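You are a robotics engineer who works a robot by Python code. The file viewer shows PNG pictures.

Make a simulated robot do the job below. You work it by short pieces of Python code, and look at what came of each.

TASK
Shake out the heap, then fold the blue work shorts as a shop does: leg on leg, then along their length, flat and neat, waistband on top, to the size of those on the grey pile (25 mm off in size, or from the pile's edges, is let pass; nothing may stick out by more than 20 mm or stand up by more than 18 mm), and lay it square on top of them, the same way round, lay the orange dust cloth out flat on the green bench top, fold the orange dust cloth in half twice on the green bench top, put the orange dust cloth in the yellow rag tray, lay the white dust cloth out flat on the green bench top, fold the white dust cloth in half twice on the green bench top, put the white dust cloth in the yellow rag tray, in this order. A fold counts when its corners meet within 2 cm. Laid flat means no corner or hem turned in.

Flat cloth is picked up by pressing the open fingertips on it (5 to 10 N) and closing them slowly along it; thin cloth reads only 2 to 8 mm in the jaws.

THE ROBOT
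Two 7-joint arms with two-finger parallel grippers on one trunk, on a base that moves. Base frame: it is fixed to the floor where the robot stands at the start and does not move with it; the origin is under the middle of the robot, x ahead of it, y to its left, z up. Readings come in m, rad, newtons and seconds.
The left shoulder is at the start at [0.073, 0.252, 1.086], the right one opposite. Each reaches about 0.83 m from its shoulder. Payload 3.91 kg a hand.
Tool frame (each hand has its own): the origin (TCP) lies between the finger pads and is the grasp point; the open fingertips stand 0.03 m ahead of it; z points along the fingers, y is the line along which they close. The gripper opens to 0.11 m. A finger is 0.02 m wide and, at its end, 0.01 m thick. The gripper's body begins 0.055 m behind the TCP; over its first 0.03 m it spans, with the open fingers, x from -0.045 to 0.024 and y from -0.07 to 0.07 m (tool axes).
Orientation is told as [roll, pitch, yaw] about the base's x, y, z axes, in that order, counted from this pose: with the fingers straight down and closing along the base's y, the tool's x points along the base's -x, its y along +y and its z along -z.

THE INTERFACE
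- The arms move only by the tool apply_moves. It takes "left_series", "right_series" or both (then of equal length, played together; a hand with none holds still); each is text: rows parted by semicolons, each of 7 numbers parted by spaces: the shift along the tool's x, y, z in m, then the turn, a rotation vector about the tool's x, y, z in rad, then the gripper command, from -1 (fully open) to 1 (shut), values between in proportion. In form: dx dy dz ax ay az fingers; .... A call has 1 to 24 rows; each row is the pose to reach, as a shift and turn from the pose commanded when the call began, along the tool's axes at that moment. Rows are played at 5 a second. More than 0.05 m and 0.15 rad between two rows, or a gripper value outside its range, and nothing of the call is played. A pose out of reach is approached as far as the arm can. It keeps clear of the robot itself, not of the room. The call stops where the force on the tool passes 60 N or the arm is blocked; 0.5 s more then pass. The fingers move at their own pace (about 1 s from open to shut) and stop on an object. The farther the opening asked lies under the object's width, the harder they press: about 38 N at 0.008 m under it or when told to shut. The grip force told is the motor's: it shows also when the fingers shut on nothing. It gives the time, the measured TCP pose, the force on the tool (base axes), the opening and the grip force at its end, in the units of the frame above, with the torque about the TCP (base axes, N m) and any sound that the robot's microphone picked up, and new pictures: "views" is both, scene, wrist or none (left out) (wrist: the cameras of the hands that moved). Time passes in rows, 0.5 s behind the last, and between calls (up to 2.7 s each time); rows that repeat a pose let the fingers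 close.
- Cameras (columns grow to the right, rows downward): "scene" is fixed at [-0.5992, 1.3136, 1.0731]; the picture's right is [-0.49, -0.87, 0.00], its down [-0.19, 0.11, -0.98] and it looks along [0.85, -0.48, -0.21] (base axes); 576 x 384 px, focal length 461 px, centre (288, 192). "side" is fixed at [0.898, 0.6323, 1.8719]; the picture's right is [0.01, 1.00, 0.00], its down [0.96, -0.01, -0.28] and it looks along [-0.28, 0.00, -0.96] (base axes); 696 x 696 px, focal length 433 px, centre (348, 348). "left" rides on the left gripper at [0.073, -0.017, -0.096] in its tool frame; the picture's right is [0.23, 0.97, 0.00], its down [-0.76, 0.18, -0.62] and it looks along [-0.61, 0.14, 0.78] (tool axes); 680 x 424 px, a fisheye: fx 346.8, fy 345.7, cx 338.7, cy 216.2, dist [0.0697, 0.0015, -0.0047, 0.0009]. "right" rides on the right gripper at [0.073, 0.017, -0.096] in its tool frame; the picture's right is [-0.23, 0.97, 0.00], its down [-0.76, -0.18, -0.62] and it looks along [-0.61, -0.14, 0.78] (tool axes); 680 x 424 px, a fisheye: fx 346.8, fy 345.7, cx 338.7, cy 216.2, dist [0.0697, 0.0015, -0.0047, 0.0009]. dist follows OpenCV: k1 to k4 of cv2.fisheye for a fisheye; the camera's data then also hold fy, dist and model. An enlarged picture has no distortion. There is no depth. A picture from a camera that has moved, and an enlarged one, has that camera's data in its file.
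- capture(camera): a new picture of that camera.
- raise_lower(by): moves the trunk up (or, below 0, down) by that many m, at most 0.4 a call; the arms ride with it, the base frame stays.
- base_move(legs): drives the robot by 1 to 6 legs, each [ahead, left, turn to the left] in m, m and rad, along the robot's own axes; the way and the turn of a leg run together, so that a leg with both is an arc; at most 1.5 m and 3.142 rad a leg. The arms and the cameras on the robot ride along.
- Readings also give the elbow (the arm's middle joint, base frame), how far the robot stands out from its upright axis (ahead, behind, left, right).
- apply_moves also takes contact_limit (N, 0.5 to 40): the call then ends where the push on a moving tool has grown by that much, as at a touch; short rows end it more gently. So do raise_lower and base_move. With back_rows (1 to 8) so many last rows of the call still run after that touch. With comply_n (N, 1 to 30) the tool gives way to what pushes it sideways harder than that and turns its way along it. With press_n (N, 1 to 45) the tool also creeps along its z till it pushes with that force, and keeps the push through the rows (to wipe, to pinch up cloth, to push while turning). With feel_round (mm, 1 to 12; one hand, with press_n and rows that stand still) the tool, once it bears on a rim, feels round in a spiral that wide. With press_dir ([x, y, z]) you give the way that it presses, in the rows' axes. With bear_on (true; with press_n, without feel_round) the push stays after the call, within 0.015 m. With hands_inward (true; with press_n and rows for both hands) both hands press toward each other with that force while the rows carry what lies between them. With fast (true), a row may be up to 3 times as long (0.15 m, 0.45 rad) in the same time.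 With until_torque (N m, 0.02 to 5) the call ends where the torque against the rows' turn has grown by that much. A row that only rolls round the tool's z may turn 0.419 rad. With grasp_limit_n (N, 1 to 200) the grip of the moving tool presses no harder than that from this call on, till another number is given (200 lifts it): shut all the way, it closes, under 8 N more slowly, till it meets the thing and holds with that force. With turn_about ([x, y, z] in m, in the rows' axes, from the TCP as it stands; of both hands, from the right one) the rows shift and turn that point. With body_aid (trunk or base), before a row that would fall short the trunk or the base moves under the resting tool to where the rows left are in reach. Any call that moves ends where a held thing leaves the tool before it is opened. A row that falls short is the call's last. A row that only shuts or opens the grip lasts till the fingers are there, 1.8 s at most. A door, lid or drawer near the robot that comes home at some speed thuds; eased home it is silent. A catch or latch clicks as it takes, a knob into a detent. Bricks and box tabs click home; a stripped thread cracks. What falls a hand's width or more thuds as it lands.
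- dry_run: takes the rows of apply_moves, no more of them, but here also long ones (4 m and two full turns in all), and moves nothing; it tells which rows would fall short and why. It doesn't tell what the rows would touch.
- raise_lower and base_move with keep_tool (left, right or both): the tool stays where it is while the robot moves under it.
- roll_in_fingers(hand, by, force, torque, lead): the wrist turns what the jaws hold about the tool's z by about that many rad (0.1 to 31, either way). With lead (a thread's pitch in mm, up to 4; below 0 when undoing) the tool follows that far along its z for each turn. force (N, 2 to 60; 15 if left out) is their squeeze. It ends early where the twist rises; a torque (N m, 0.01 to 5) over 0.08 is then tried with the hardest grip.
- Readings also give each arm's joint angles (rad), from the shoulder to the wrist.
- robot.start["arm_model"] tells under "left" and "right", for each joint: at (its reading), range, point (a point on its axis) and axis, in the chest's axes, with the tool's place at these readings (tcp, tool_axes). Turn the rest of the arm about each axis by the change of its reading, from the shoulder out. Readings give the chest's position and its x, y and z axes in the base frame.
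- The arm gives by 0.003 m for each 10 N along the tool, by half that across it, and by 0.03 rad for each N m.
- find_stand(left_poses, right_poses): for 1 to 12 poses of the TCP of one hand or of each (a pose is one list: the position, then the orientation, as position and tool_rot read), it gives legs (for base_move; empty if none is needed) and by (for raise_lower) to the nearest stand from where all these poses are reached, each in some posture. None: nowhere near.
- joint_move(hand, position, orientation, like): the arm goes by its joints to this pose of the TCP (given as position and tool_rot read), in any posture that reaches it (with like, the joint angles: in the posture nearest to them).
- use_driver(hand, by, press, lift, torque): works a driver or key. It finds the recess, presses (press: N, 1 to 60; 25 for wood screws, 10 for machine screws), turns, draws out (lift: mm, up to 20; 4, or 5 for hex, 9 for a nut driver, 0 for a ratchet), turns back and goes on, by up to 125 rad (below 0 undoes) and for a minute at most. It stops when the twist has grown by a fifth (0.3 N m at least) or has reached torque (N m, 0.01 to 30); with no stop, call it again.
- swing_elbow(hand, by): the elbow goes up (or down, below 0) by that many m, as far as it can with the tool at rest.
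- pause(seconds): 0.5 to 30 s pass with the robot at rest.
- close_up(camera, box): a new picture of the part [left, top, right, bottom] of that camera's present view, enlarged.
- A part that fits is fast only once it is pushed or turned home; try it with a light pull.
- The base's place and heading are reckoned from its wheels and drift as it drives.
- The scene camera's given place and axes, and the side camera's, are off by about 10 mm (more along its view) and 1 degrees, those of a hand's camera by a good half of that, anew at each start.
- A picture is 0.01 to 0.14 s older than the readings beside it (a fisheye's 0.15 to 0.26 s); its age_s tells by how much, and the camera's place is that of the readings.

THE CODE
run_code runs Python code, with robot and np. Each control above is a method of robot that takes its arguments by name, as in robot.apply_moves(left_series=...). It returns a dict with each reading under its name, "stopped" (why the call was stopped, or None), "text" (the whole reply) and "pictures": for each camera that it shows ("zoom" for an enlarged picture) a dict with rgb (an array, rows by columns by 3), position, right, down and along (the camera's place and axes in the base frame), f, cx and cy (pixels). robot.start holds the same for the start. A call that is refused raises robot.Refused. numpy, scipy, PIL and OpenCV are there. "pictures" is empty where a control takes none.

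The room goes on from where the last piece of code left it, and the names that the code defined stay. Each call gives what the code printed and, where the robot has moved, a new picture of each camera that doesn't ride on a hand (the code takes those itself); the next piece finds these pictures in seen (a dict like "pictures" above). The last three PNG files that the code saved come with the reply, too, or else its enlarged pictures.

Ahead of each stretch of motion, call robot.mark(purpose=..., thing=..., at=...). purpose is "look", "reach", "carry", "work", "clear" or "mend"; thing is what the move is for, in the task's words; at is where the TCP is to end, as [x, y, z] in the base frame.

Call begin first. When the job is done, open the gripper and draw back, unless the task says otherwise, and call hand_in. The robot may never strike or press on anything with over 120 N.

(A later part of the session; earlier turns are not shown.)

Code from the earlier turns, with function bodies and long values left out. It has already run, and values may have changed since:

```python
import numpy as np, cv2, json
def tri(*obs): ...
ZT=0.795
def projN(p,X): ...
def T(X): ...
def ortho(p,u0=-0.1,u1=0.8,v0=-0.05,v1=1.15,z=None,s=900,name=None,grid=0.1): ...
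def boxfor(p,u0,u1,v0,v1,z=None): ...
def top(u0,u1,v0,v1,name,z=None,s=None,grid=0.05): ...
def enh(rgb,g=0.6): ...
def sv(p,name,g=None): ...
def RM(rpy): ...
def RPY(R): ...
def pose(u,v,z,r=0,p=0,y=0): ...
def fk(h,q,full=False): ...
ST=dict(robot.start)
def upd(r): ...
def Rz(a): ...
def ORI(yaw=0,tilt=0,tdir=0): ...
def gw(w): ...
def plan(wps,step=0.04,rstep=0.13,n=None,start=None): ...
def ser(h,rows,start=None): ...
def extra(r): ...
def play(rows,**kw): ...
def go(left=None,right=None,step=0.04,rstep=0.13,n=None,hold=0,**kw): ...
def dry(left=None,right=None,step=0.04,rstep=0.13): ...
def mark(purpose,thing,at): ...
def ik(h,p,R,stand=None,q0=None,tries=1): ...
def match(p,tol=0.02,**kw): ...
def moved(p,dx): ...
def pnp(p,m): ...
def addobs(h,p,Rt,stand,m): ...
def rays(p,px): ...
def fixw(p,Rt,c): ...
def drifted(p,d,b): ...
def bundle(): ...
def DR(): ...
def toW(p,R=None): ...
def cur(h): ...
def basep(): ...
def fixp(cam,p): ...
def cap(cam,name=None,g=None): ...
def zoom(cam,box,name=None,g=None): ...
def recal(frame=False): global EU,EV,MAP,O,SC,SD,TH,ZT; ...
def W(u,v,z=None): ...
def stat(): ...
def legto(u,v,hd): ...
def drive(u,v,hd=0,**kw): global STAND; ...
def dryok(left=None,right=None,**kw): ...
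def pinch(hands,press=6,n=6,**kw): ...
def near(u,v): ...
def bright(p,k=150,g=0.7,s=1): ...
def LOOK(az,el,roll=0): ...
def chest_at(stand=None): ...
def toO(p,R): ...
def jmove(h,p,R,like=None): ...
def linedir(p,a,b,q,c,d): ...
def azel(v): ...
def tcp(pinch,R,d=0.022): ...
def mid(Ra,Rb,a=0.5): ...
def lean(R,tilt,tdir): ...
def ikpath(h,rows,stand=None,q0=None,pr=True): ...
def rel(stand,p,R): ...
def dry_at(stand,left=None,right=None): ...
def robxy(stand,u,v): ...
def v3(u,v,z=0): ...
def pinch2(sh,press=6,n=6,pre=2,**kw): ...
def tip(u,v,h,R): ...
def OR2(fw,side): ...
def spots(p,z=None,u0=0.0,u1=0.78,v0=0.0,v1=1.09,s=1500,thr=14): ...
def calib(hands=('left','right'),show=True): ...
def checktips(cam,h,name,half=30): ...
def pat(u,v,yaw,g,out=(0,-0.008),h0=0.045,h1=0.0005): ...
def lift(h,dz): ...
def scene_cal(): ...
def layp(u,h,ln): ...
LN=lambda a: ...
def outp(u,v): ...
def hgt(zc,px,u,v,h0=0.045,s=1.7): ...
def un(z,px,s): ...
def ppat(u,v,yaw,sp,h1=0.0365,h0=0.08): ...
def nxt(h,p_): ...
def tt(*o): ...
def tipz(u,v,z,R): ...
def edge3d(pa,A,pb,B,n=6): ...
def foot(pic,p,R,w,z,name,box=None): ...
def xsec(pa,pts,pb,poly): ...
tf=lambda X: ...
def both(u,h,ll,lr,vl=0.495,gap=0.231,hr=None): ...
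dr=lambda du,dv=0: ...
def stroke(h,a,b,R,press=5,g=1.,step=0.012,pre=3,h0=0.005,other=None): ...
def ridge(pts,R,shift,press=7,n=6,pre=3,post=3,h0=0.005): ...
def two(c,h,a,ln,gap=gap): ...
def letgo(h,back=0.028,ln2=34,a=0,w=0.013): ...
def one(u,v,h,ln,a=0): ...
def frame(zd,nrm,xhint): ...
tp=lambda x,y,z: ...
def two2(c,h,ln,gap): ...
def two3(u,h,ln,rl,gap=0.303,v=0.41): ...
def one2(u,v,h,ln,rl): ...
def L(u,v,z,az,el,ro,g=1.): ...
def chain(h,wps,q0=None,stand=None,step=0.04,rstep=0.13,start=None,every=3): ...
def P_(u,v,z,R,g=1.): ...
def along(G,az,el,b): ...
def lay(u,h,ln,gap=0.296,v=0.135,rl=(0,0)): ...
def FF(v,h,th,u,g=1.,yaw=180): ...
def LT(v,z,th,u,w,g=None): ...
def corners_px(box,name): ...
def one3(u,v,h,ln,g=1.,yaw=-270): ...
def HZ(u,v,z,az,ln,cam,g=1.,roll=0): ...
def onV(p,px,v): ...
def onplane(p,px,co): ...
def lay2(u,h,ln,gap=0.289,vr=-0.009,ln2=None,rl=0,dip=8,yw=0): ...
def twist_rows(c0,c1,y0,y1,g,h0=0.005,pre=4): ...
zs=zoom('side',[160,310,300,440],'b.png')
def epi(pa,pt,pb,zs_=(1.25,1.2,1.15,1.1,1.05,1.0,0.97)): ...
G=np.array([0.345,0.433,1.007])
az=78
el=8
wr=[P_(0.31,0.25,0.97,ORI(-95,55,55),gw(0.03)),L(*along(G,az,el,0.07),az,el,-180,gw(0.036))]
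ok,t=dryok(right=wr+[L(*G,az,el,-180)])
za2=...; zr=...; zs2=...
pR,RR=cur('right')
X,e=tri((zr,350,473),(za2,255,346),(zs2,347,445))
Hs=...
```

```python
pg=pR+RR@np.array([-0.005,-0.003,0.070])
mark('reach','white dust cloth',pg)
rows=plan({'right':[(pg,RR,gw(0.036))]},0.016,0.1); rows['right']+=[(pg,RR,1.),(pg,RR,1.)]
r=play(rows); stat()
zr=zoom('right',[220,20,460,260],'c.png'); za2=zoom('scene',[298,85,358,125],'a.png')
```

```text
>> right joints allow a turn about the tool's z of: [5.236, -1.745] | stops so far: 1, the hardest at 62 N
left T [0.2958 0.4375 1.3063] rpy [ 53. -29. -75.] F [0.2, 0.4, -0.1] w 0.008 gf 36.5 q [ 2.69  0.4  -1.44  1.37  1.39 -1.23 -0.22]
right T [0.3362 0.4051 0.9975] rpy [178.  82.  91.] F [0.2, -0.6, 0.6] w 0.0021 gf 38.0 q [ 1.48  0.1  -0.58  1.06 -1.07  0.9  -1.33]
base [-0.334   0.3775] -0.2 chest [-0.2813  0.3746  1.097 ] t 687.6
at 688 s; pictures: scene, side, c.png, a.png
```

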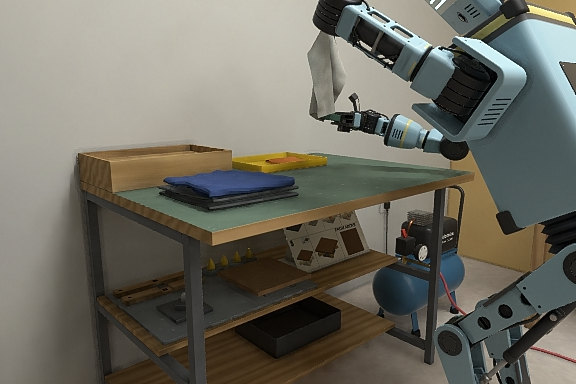

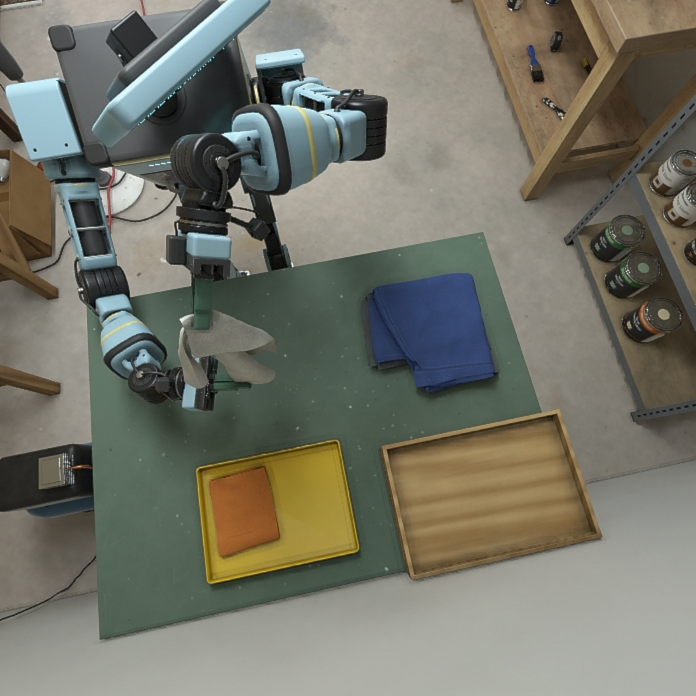

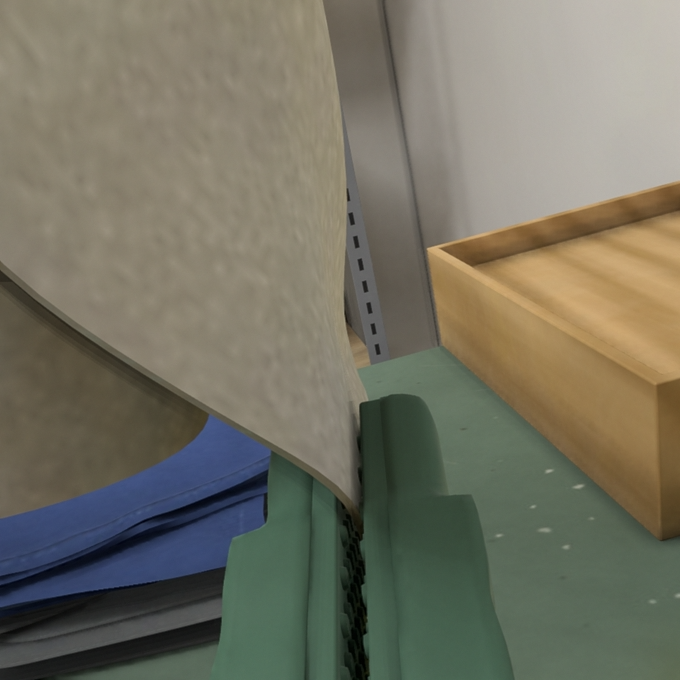

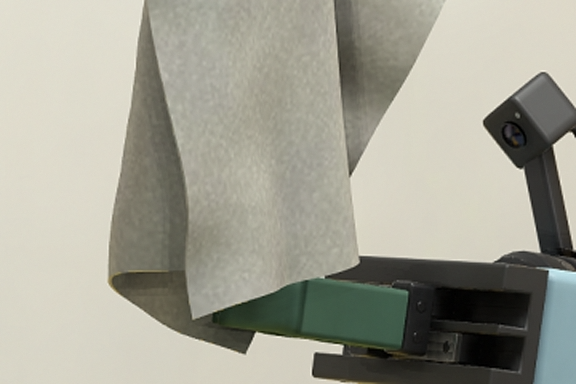

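```python
wr=[L(0.34,0.39,1.05,72,-15,-180),P_(0.33,0.33,1.13,ORI(-92,48,50)),P_(0.32,0.31,1.19,ORI(-90,40,25)),P_(0.31,0.29,1.26,ORI(-90,42,5)),P_(0.30,0.28,1.31,ORI(-90,46,0))]
Ra=ORI(-80,50,-22); Rb=ORI(-85,42,-30)
wl=[P_(0.32,0.48,1.27,Ra),P_(0.31,0.53,1.21,Rb),P_(0.295,0.56,1.215,Rb,gw(0.04)),P_(0.27,0.60,1.14,ORI(-88,50,-60),gw(0.04)),L(0.27,0.54,1.03,-90,-15,0,gw(0.038))]
chain('right',wr,every=4); chain('left',wl,every=3); ok,t=dryok(left=wl,right=wr); print(t)
if ok:
    mark('work','white dust cloth',wr[-1][0])
    r=go(left=wl[:2],right=wr[:2],step=0.035,rstep=0.12)
    r=play({'left':[(wl[1][0],wl[1][1],gw(0.04))]})
    r=go(left=wl[2:],right=wr[2:],step=0.035,rstep=0.12); r=upd(robot.pause(seconds=1.0)); stat()
    za=zoom('scene',[290,10,440,170],'a.png'); zs=zoom('side',[60,300,250,440],'b.png'); zl=cap('left','c.png')
```

```text
0 [0.34 0.42 1.02] 0.0 [ 1.53  0.2  -0.67  1.18 -1.17  0.85 -1.11] [0.03 0.07 0.93]
4 [0.34 0.37 1.07] 0.0 [ 1.87  0.41 -0.91  1.36 -1.5   1.   -0.6 ] [0.04 0.01 1.03]
8 [0.33 0.33 1.13] 0.0 [ 2.17  0.43 -1.05  1.38 -1.68  1.28 -0.59] [0.05 0.01 1.12]
12 [0.31 0.3  1.23] 0.0 [ 2.52  0.29 -1.22  1.23 -1.83  1.62 -0.65] [0.03 0.05 1.23]
14 [0.3  0.28 1.31] 0.0 [ 2.69  0.23 -1.25  1.11 -1.89  1.71 -0.75] [0.01 0.07 1.28]
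worst 0
0 [0.32 0.47 1.28] 0.0 [ 2.67  0.45 -1.42  1.33  1.49 -1.29 -0.4 ] [-0.    0.75  1.26]
3 [0.3  0.55 1.21] 0.0 [ 2.58  0.67 -1.39  1.43  1.67 -1.38 -0.64] [-0.02  0.81  1.22]
6 [0.27 0.6  1.16] 0.0 [ 2.36  0.93 -1.28  1.53  1.95 -1.27 -0.84] [-0.05  0.88  1.15]
9 [0.27 0.59 1.09] 0.0 [ 2.09  0.96 -1.2   1.46  2.27 -1.2  -1.06] [-0.05  0.88  1.09]
12 [0.27 0.54 1.03] 0.0 [ 1.85  0.81 -1.13  1.29  2.54 -1.23 -1.26] [-0.02  0.85  1.04]
worst 0
every row is in reach
>> left joints allow a turn about the tool's z of: [2.269, -3.665] | right joints allow a turn about the tool's z of: [3.665, -2.269] | stops so far: 1, the hardest at 62 N
>> left joints allow a turn about the tool's z of: [2.269, -3.665] | stops so far: 1, the hardest at 62 N
>> left joints allow a turn about the tool's z of: [1.92, -4.363] | right joints allow a turn about the tool's z of: [3.84, -2.269] | stops so far: 1, the hardest at 62 N
left T [0.2706 0.5678 1.0363] rpy [ -1. -75. -74.] F [-0.2, 1.4, 0.7] w 0.0381 gf 0.0 q [ 1.84  0.81 -1.12  1.29  2.54 -1.23 -1.26]
right T [0.2771 0.2803 1.3317] rpy [ 46.   0. -75.] F [0.3, -0.3, -0.4] w 0.0021 gf 38.2 q [ 2.7   0.23 -1.27  1.11 -1.86  1.69 -0.74]
base [-0.334   0.3775] -0.2 chest [-0.2816  0.3749  1.0972] t 696.9
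at 699 s; pictures: scene, side, a.png, b.png, c.png
```

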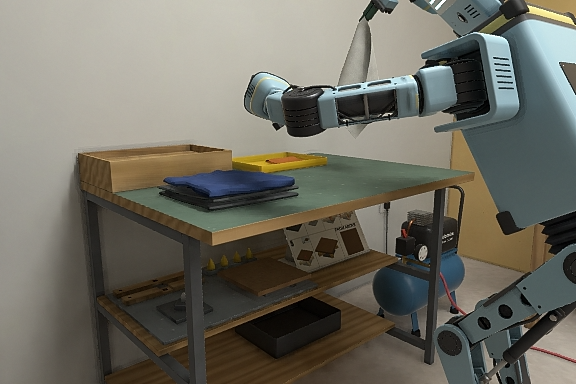

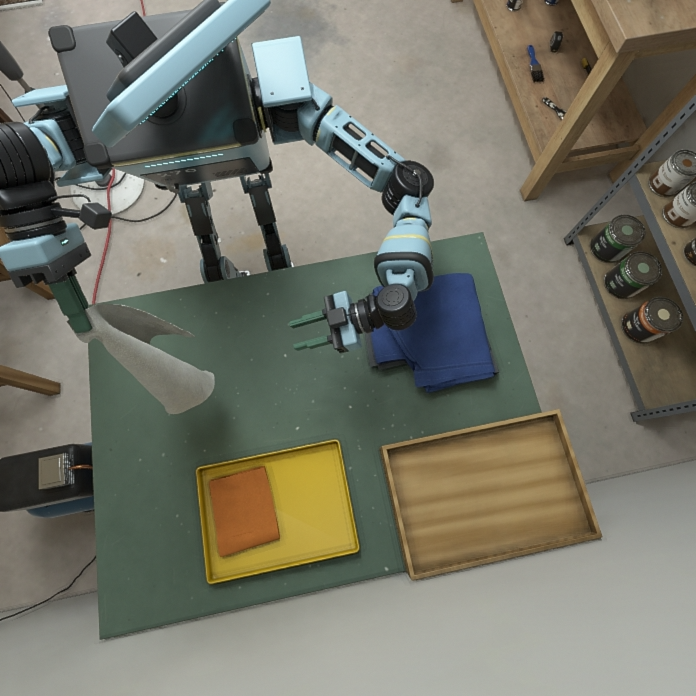

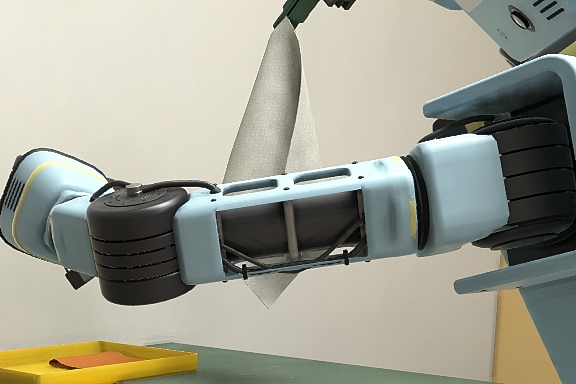

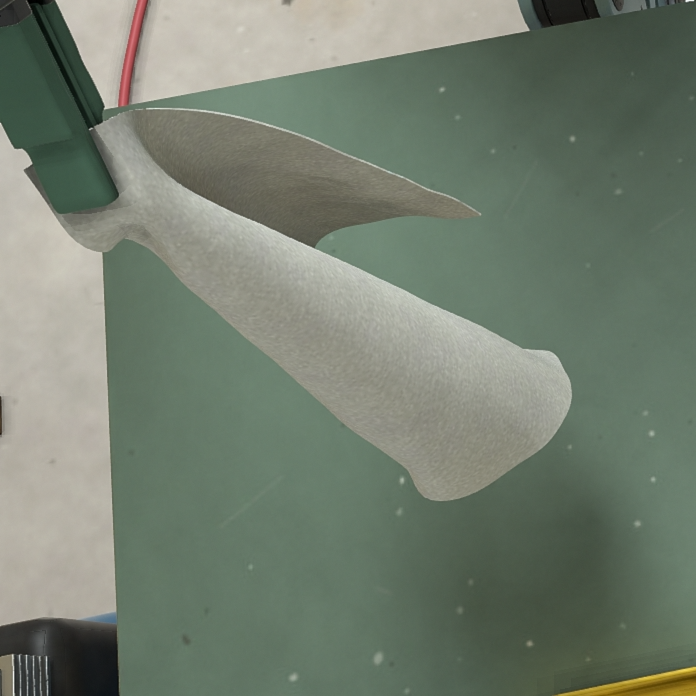

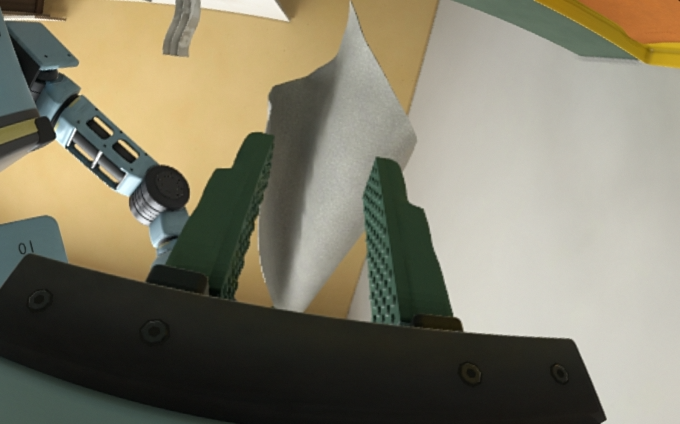

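```python
zl2=zoom('left',[250,0,430,190],'c.png'); zs2=zoom('side',[140,305,220,365],'b.png'); za2=zoom('scene',[325,65,395,145],'a.png')
pR,RR=cur('right'); tR=pR+0.03*RR[:,2]
X,e=tri((zs,481,214),(zl,269,99)); print(T(X),e,np.linalg.norm(X-tR))
X,e=tri((za,269,308),(zl,351,1)); print(T(X),e,np.linalg.norm(X-tR))
```

```text
[0.2221 0.3352 1.0282] [0.001274888229409826, 0.0012748882294098707] 0.29792573218577895
[0.2764 0.3133 0.921 ] [0.0021958249743486155, 0.0021958249743483428] 0.39189385315409553
at 702 s; pictures: c.png, b.png, a.png
```

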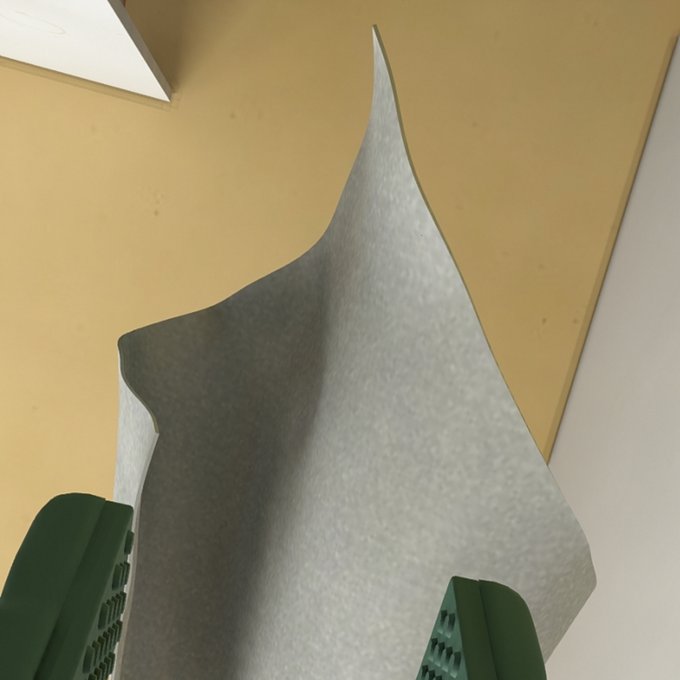

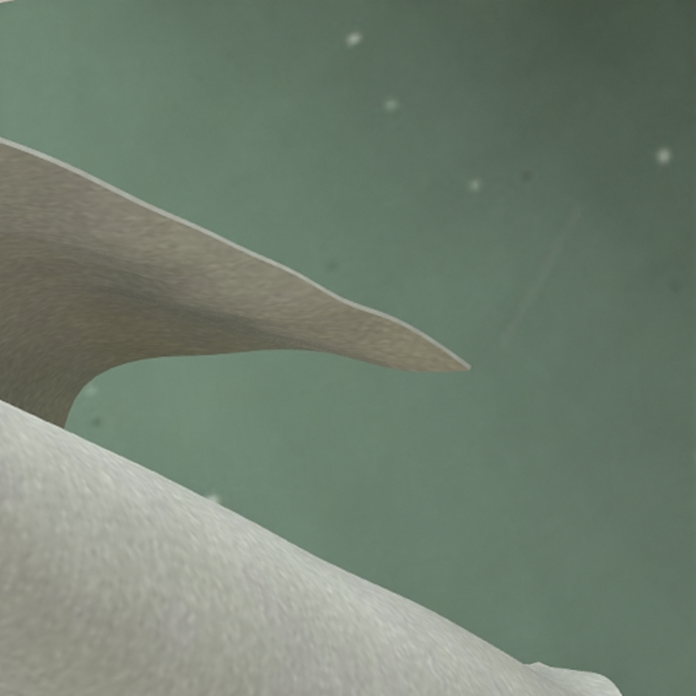

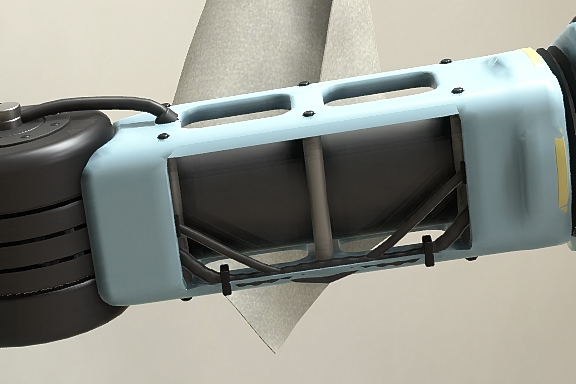

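```python
X,e=tri((zs2,470,369),(zl2,157,433)); print(T(X),e,np.linalg.norm(X-tR))
print('bottom hem'); xsec(zs2,[(470,369),(430,372),(390,367),(340,354),(290,349),(230,353),(160,357),(100,372)],zl2,[(157,433),(150,410),(135,390),(122,368),(119,345),(135,331),(210,306),(280,268),(325,235)])
print('side hem'); xsec(zs2,[(470,369),(440,346),(400,320),(340,297),(290,268),(200,228)],zl2,[(157,433),(148,465),(138,500),(132,560),(122,640),(118,679)])
```

```text
[0.2369 0.343  1.0384] [0.0001184573901587691, 0.00011845739015880738] 0.28627026980895826
bottom hem
(470, 369) [0.227 0.335 1.012] 0.7
(430, 372) [0.226 0.325 1.012] 1.2
(390, 367) [0.231 0.323 1.035] 0.3
(340, 354) [0.224 0.311 1.031] 0.2
(290, 349) [0.22  0.299 1.029] 0.2
(230, 353) [0.216 0.282 1.021] 0.2
(160, 357) [0.214 0.266 1.023] 0.2
(100, 372) [0.221 0.258 1.039] 0.2
side hem
(470, 369) [0.237 0.343 1.038] 0.9
(440, 346) [0.235 0.341 1.052] 0.2
(400, 320) [0.234 0.338 1.07 ] 0.7
(340, 297) [0.235 0.333 1.09 ] 0.4
(290, 268) [0.235 0.331 1.114] 0.5
(200, 228) [0.229 0.318 1.129] 17.0
at 702 s; pictures: none, as the robot has not moved
```

```python
G=np.array([0.231,0.318,1.049]); az=-100; el=-10
wl=[L(*along(G,az,el,0.08),az+2,el-2,0,gw(0.038)),L(*G,az,el,0,gw(0.038))]
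ok,t=dryok(left=wl); print(t)
if ok:
    mark('reach','white dust cloth',wl[-1][0])
    r=go(left=wl,step=0.024,rstep=0.1); stat()
    zl2=zoom('left',[220,20,450,240],'c.png'); zs2=zoom('side',[140,300,240,380],'b.png')
```

```text
every row is in reach
>> left joints allow a turn about the tool's z of: [2.094, -4.363] | stops so far: 1, the hardest at 62 N
left T [0.2355 0.3465 1.0543] rpy [  0. -80. -86.] F [-1.0, -0.5, 0.5] w 0.0381 gf 0.0 q [ 1.83  0.4  -1.11  1.34  2.4  -1.01 -1.12]
right T [0.277  0.2798 1.3319] rpy [ 46.  -0. -75.] F [-0.2, 0.6, 0.6] w 0.0021 gf 37.8 q [ 2.7   0.23 -1.27  1.12 -1.87  1.69 -0.74]
base [-0.334   0.3775] -0.2 chest [-0.2814  0.3744  1.0974] t 704.0
at 705 s; pictures: scene, side, c.png, b.png
```

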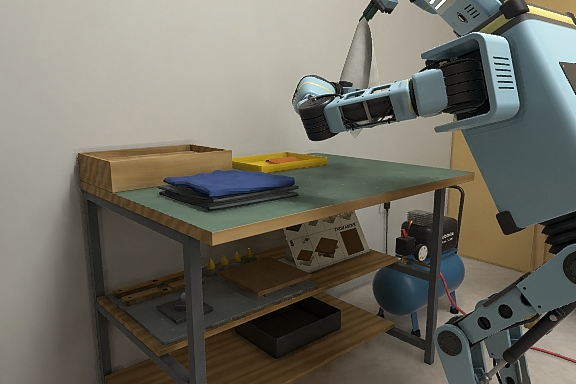

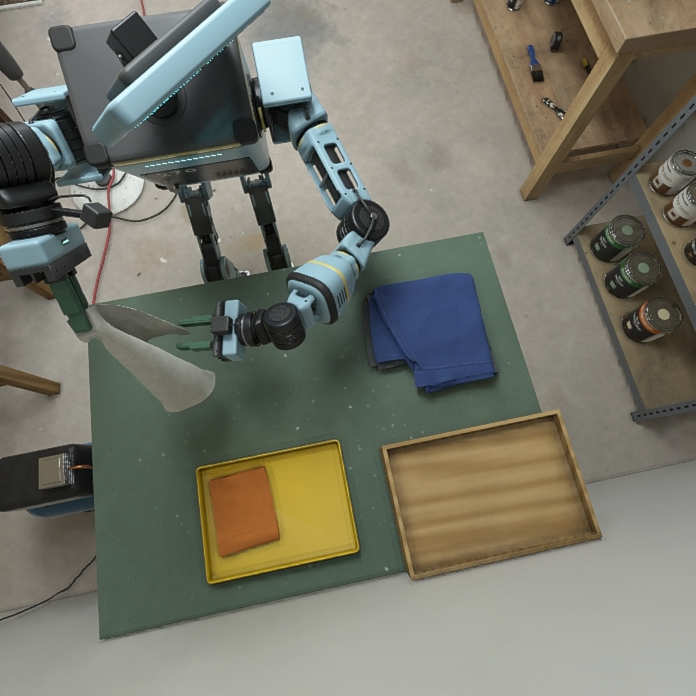

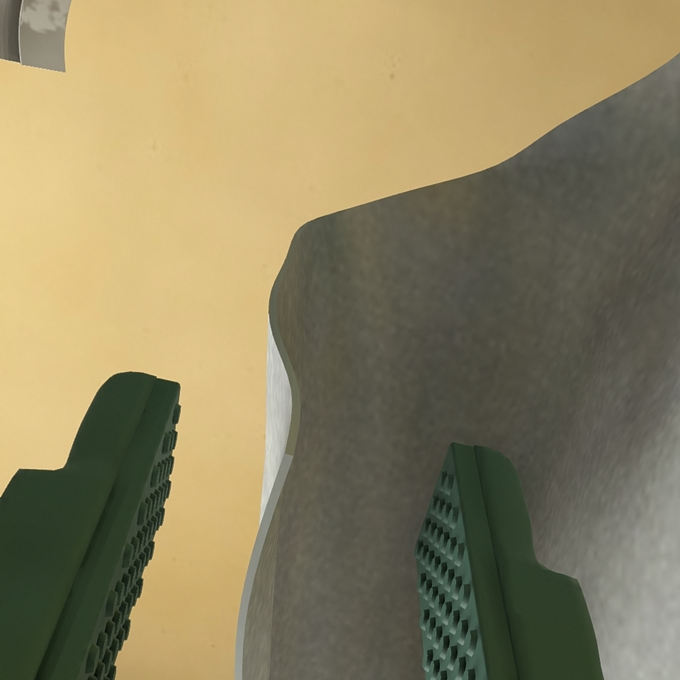

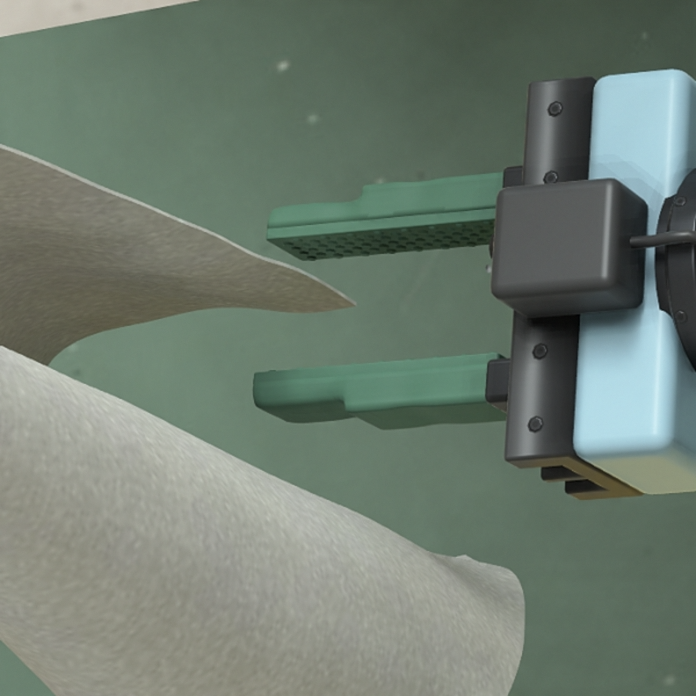

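```python
pL,RL=cur('left'); pg=pL+RL@np.array([0,0,0.004])
mark('reach','white dust cloth',pg)
r=play({'left':[(pg,RL,gw(0.036)),(pg,RL,1.),(pg,RL,1.)]}); print(ST['left_gripper_width'],ST['left_grasp_force'])
pL,RL=cur('left'); pR,RR=cur('right'); tL=pL+0.03*RL[:,2]; tR=pR+0.03*RR[:,2]; print(np.linalg.norm(tL-tR))
def layw(u,h,ln,gap=0.274,v=0.26,rl=(0,0)):
    return one2(u,v+gap/2,h,ln,rl[0]),one2(u,v-gap/2,h,ln,rl[1])
endL,endR=layw(0.40,0.31,38,gap=0.268)
c0=(tL+tR)/2; e1=endL[0]+0.03*endL[1][:,2]; e2=endR[0]+0.03*endR[1][:,2]; c1=(e1+e2)/2
d0=(tL-tR)/np.linalg.norm(tL-tR); d1=(e1-e2)/np.linalg.norm(e1-e2); gp=0.255
wl=[];wr=[]
for a in (0.2,0.4,0.6,0.8):
    Rr=mid(RR,endR[1],a); Rl=mid(RL,endL[1],a); c=c0+(c1-c0)*a+np.array([0,0,0.02*np.sin(np.pi*a)]); x=d0*(1-a)+d1*a; x/=np.linalg.norm(x)
    wl.append((c+x*gp/2-0.03*Rl[:,2],Rl,1.)); wr.append((c-x*gp/2-0.03*Rr[:,2],Rr,1.))
wl.append(endL); wr.append(endR)
S=[layw(0.42,0.278,38),layw(0.40,0.235,38),layw(0.33,0.17,39),layw(0.25,0.10,41),layw(0.18,0.045,43),layw(0.14,0.022,44),layw(0.12,0.013,45)]
ok,t=dryok(left=wl+[s[0] for s in S],right=wr+[s[1] for s in S]); print(t)
if ok and ST['left_gripper_width']>0.001:
    mark('work','white dust cloth',endR[0])
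    r=go(left=wl,right=wr,step=0.028,rstep=0.1); stat()
    za=zoom('scene',[260,40,440,180],'a.png'); zb=zoom('side',[60,350,280,510],'b.png')
```

```text
>> left joints allow a turn about the tool's z of: [2.094, -4.363] | stops so far: 1, the hardest at 62 N
0.0019 38.5
0.274175442568181
every row is in reach
>> left joints allow a turn about the tool's z of: [2.269, -3.665] | right joints allow a turn about the tool's z of: [4.363, -2.094] | stops so far: 1, the hardest at 62 N
left T [0.3821 0.3932 1.1337] rpy [ 38.  -0. -76.] F [0.7, -0.4, -0.7] w 0.0019 gf 38.1 q [ 2.54  0.01 -1.76  0.85  1.52 -1.28 -0.71]
right T [0.3819 0.1257 1.1318] rpy [ 38.   0. -76.] F [-0.1, 0.4, -0.2] w 0.0021 gf 38.1 q [ 2.33  0.55 -1.34  1.2  -1.91  1.43 -0.94]
base [-0.334   0.3775] -0.2 chest [-0.2814  0.3741  1.098 ] t 709.4
at 711 s; pictures: scene, side, a.png, b.png
```

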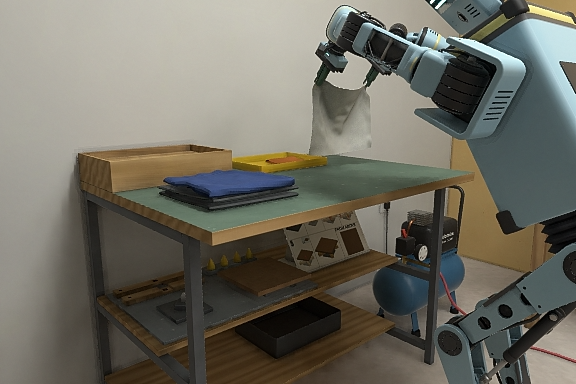

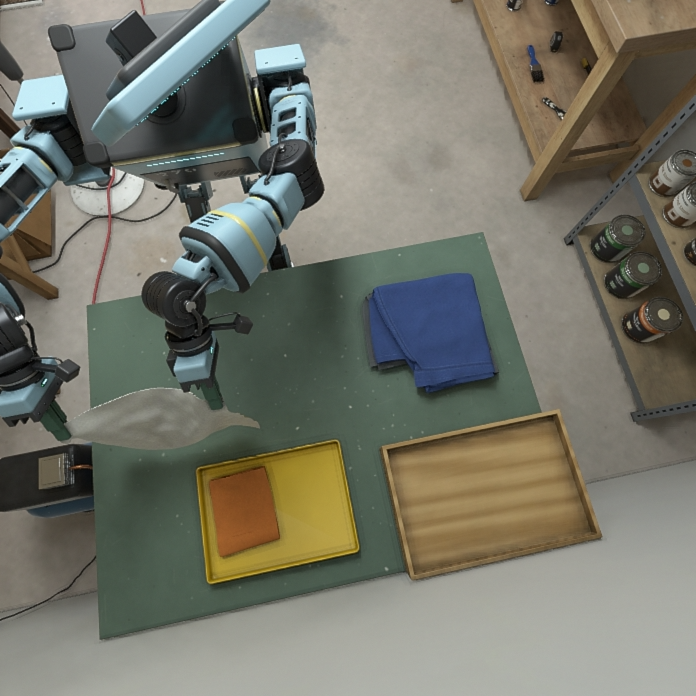

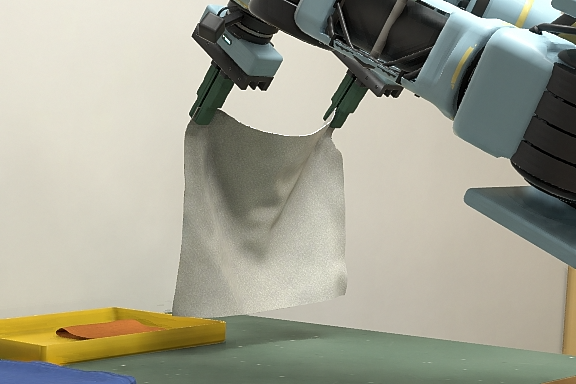

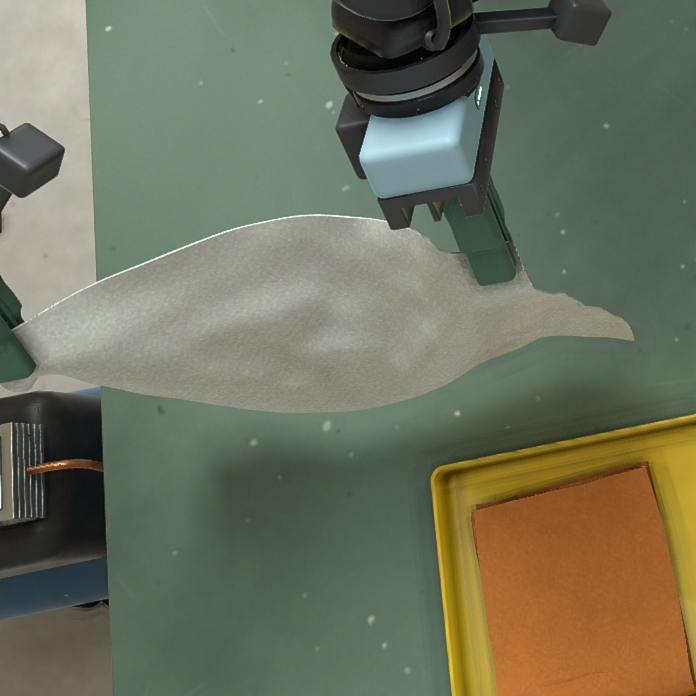

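```python
Ht=xsec(zb,[(20,326),(60,302),(110,278),(170,250),(230,228),(290,215),(340,215),(385,221),(420,232),(445,249),(466,253)],za,[(218,109),(232,118),(250,127),(270,133),(290,136),(308,135),(320,129),(328,121),(330,110)])
print(np.linalg.norm(np.diff(Ht,axis=0),axis=1).sum())
print(tt((zb,634,340),(za,174,316)))
```

```text
(20, 326) [0.383 0.141 1.129] 3.0
(60, 302) [0.372 0.16  1.125] 0.1
(110, 278) [0.361 0.179 1.11 ] 0.2
(170, 250) [0.349 0.209 1.101] 0.2
(230, 228) [0.341 0.24  1.093] 0.2
(290, 215) [0.339 0.273 1.091] 0.3
(340, 215) [0.346 0.303 1.093] 0.2
(385, 221) [0.356 0.33  1.1  ] 0.2
(420, 232) [0.369 0.353 1.111] 0.1
(445, 249) [0.384 0.37  1.124] 0.8
(466, 253) [0.388 0.38  1.121] 8.9
0.27460651147016374
(array([0.4166, 0.4162, 0.8592]), array([0.002, 0.002]))
at 711 s; pictures: none, as the robot has not moved
```

```python
kw=dict(gap=0.294,v=0.25)
S=[layw(0.412,0.275,38,**kw),layw(0.40,0.228,38,**kw),layw(0.335,0.165,39,**kw),layw(0.255,0.098,41,**kw),layw(0.185,0.044,43,**kw),layw(0.145,0.021,44,**kw),layw(0.125,0.013,45,**kw)]
ok,t=dryok(left=[s[0] for s in S],right=[s[1] for s in S]); print(t)
if ok:
    mark('work','white dust cloth',S[-1][1][0])
    r=go(left=[s[0] for s in S],right=[s[1] for s in S],step=0.02,rstep=0.08); stat()
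    zb=top(0.04,0.46,0.02,0.48,'b.png',z=ZT+0.001); za=zoom('scene',[300,130,450,210],'a.png')
```

```text
every row is in reach
>> left joints allow a turn about the tool's z of: [1.396, -4.014] | right joints allow a turn about the tool's z of: [3.84, -3.316] | stops so far: 1, the hardest at 62 N
left T [0.1016 0.3957 0.8325] rpy [ 45.  -0. -75.] F [0.7, 0.2, 0.5] w 0.0019 gf 38.3 q [ 2.29  0.11 -2.14  2.19  0.73 -1.49  0.73]
right T [0.1046 0.1063 0.8367] rpy [ 45.   0. -75.] F [-0.4, -0.3, -0.1] w 0.0021 gf 37.9 q [ 1.71  1.22 -1.64  2.49 -2.79  1.28 -0.08]
base [-0.334   0.3775] -0.2 chest [-0.2814  0.3741  1.0982] t 716.4
at 716 s; pictures: scene, side, b.png, a.png
```

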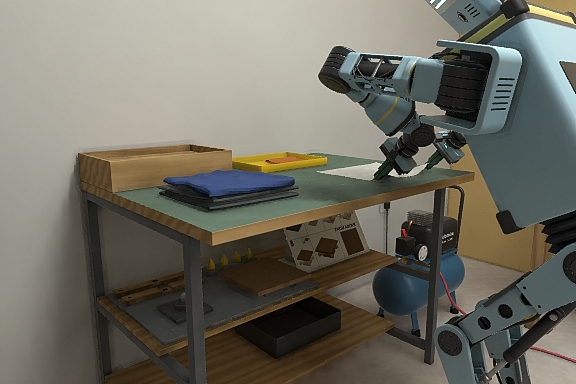

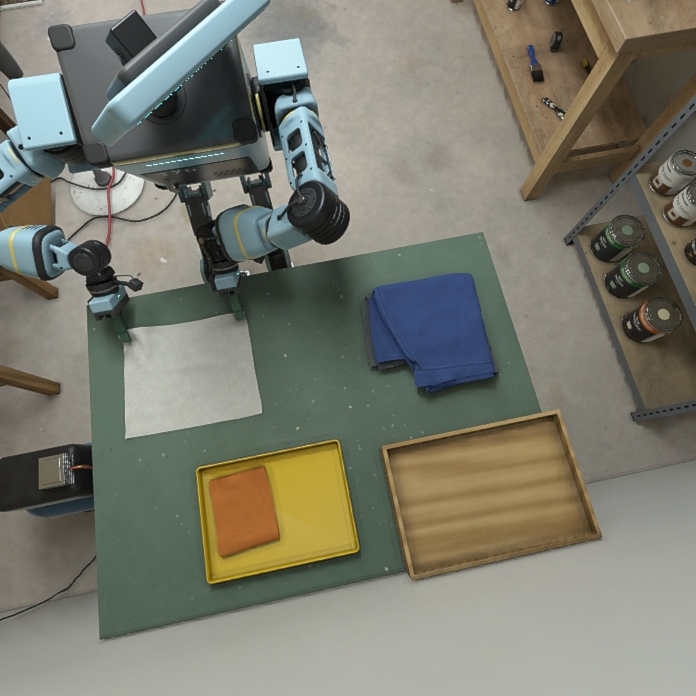

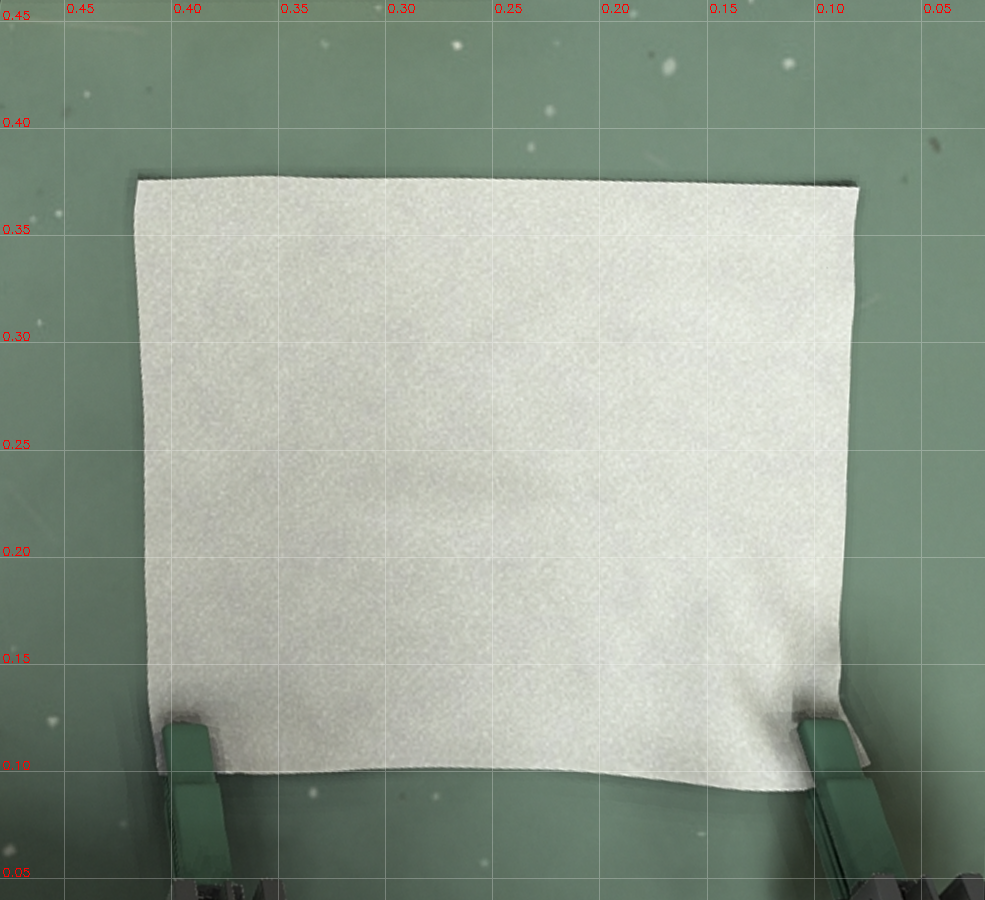

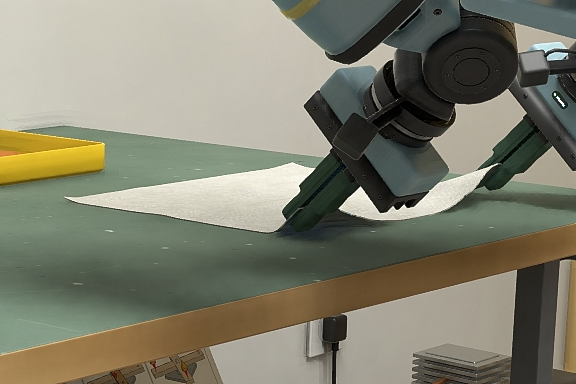

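```python
import inspect
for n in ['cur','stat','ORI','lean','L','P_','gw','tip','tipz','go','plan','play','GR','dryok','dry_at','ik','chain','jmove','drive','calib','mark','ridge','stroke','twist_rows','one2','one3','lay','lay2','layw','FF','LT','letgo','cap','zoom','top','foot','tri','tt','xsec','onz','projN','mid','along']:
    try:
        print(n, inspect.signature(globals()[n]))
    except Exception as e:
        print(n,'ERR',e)
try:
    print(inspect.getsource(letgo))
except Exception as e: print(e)
stat()
```

```text
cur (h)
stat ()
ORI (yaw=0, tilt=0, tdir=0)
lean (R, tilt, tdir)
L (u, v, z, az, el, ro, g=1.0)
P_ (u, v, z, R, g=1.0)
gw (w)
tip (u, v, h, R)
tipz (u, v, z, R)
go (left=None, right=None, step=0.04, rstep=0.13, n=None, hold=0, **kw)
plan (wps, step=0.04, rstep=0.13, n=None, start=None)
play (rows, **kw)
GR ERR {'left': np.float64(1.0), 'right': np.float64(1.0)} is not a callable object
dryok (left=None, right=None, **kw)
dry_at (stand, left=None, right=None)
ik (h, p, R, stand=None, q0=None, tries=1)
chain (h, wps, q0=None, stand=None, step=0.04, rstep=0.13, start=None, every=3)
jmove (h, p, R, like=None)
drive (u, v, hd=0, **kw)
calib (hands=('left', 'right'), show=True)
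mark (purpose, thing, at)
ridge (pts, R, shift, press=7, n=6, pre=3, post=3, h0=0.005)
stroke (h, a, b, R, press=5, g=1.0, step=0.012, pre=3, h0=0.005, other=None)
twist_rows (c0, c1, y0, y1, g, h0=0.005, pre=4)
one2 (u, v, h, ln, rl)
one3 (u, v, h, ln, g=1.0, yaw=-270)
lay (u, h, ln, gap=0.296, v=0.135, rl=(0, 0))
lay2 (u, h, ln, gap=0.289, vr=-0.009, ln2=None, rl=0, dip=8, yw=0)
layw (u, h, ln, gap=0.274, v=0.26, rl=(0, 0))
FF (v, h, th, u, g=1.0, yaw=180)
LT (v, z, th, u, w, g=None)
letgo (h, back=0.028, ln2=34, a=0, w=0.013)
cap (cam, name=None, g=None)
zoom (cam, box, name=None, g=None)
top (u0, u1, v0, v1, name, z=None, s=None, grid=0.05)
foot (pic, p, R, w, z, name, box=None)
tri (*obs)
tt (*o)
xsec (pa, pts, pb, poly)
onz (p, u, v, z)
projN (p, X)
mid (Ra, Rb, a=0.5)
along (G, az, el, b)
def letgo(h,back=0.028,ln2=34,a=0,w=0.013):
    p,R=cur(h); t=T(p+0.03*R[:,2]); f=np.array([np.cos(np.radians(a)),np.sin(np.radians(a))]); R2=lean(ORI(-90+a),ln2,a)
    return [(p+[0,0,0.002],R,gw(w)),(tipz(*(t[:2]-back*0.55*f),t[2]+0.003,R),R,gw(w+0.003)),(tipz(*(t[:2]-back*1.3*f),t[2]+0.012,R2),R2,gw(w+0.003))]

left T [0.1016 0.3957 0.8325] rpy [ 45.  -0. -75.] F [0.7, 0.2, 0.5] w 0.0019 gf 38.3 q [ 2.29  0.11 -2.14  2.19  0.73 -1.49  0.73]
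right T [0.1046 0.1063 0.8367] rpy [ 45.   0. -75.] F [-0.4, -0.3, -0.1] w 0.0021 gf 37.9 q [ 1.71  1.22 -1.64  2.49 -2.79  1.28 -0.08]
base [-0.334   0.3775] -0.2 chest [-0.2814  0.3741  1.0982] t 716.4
at 716 s; pictures: none, as the robot has not moved
```

```python
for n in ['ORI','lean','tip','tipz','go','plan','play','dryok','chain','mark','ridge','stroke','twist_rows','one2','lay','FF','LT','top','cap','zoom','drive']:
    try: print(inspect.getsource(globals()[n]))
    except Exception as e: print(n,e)
top(-0.05,0.55,-0.08,0.62,'t0')
```

```text
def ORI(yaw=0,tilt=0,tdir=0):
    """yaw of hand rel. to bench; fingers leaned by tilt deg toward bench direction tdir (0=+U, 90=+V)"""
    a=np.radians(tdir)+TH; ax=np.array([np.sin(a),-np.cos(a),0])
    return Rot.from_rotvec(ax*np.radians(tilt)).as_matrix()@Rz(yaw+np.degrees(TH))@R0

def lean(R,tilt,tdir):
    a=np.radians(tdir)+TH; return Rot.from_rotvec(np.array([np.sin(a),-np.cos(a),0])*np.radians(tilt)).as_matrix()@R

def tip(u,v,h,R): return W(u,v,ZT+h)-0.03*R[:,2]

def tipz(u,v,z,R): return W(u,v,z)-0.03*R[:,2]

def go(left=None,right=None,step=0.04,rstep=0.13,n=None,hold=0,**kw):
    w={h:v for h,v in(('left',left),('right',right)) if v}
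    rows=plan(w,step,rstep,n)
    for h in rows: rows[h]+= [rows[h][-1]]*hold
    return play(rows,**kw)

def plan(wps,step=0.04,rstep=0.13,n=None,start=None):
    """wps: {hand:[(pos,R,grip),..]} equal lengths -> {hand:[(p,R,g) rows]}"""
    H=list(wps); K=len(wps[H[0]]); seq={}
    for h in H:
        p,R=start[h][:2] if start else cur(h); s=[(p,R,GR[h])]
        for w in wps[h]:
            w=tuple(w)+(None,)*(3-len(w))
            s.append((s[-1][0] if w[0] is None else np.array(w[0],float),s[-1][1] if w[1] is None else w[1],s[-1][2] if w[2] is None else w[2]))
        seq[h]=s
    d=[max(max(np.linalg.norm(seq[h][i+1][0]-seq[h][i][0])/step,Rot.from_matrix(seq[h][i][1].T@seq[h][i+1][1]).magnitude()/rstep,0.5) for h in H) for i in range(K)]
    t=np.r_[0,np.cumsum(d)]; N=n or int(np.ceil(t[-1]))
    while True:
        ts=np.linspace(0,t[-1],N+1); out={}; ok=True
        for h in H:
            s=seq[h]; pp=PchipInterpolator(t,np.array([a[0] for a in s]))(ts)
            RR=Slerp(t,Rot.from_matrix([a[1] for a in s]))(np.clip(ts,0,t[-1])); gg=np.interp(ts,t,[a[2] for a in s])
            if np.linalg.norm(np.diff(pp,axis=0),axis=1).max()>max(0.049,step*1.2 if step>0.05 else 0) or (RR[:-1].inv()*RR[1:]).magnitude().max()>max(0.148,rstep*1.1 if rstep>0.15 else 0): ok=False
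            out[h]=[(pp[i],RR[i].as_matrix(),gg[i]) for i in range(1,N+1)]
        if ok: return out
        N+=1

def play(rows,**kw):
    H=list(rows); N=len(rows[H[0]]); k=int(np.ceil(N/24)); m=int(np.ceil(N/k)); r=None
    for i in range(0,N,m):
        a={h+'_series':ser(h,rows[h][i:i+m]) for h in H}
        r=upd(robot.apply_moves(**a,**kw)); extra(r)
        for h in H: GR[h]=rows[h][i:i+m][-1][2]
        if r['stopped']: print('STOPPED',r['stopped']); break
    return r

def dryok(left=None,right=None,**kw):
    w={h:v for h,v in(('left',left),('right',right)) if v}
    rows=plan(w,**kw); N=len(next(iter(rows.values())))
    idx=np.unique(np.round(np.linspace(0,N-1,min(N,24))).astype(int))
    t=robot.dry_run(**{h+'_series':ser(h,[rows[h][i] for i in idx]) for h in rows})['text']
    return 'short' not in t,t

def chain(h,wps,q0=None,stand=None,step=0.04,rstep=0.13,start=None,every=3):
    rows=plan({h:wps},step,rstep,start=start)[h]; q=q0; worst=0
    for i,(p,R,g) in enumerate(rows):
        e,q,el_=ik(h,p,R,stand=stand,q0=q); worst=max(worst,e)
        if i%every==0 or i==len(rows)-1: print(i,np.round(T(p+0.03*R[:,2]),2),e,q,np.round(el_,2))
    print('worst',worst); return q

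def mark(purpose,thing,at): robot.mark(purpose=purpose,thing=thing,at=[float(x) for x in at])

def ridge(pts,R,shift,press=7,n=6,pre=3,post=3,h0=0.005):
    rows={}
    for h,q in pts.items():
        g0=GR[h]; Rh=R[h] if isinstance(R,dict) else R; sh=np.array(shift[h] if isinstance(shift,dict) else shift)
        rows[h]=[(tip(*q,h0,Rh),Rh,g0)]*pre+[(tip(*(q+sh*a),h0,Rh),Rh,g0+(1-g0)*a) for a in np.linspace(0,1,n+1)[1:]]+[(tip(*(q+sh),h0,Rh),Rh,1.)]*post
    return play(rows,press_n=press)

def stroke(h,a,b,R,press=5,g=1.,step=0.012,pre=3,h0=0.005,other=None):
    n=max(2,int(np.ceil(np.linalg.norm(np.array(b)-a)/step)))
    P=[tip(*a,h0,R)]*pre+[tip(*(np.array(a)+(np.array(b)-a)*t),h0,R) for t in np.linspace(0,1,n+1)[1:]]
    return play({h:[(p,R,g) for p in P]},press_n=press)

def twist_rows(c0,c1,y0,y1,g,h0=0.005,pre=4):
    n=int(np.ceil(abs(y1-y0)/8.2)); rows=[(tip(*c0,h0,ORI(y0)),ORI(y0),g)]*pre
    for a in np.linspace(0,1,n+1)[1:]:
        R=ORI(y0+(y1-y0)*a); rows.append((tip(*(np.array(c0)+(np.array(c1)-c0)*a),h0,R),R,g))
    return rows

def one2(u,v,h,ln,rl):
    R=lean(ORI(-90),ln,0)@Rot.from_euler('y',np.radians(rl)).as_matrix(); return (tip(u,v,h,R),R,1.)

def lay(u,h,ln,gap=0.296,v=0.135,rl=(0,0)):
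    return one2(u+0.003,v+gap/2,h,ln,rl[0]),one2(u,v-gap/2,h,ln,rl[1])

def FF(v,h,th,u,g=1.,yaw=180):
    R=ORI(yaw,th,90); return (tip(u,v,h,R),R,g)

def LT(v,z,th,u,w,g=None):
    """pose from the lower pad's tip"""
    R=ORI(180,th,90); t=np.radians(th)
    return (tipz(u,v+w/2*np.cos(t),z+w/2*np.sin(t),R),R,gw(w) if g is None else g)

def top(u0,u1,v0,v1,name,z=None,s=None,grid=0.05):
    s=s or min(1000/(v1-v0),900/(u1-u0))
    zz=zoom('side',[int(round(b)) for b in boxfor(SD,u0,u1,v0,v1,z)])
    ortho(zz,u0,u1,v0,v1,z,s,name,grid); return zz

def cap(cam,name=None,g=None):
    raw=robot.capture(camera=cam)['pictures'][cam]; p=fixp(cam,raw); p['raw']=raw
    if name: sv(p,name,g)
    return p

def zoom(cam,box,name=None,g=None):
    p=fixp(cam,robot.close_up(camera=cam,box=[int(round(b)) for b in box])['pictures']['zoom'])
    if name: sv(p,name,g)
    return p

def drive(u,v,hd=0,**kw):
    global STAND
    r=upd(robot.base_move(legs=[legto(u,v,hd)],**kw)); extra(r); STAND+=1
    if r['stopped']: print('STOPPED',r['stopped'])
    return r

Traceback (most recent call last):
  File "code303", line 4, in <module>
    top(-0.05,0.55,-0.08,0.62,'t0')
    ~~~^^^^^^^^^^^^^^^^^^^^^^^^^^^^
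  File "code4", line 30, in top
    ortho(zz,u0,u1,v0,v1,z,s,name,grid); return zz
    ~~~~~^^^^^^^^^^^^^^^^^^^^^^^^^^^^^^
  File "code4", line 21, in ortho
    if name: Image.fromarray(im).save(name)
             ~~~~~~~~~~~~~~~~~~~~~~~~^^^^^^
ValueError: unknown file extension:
at 716 s; pictures: 1225_zoom.png
```

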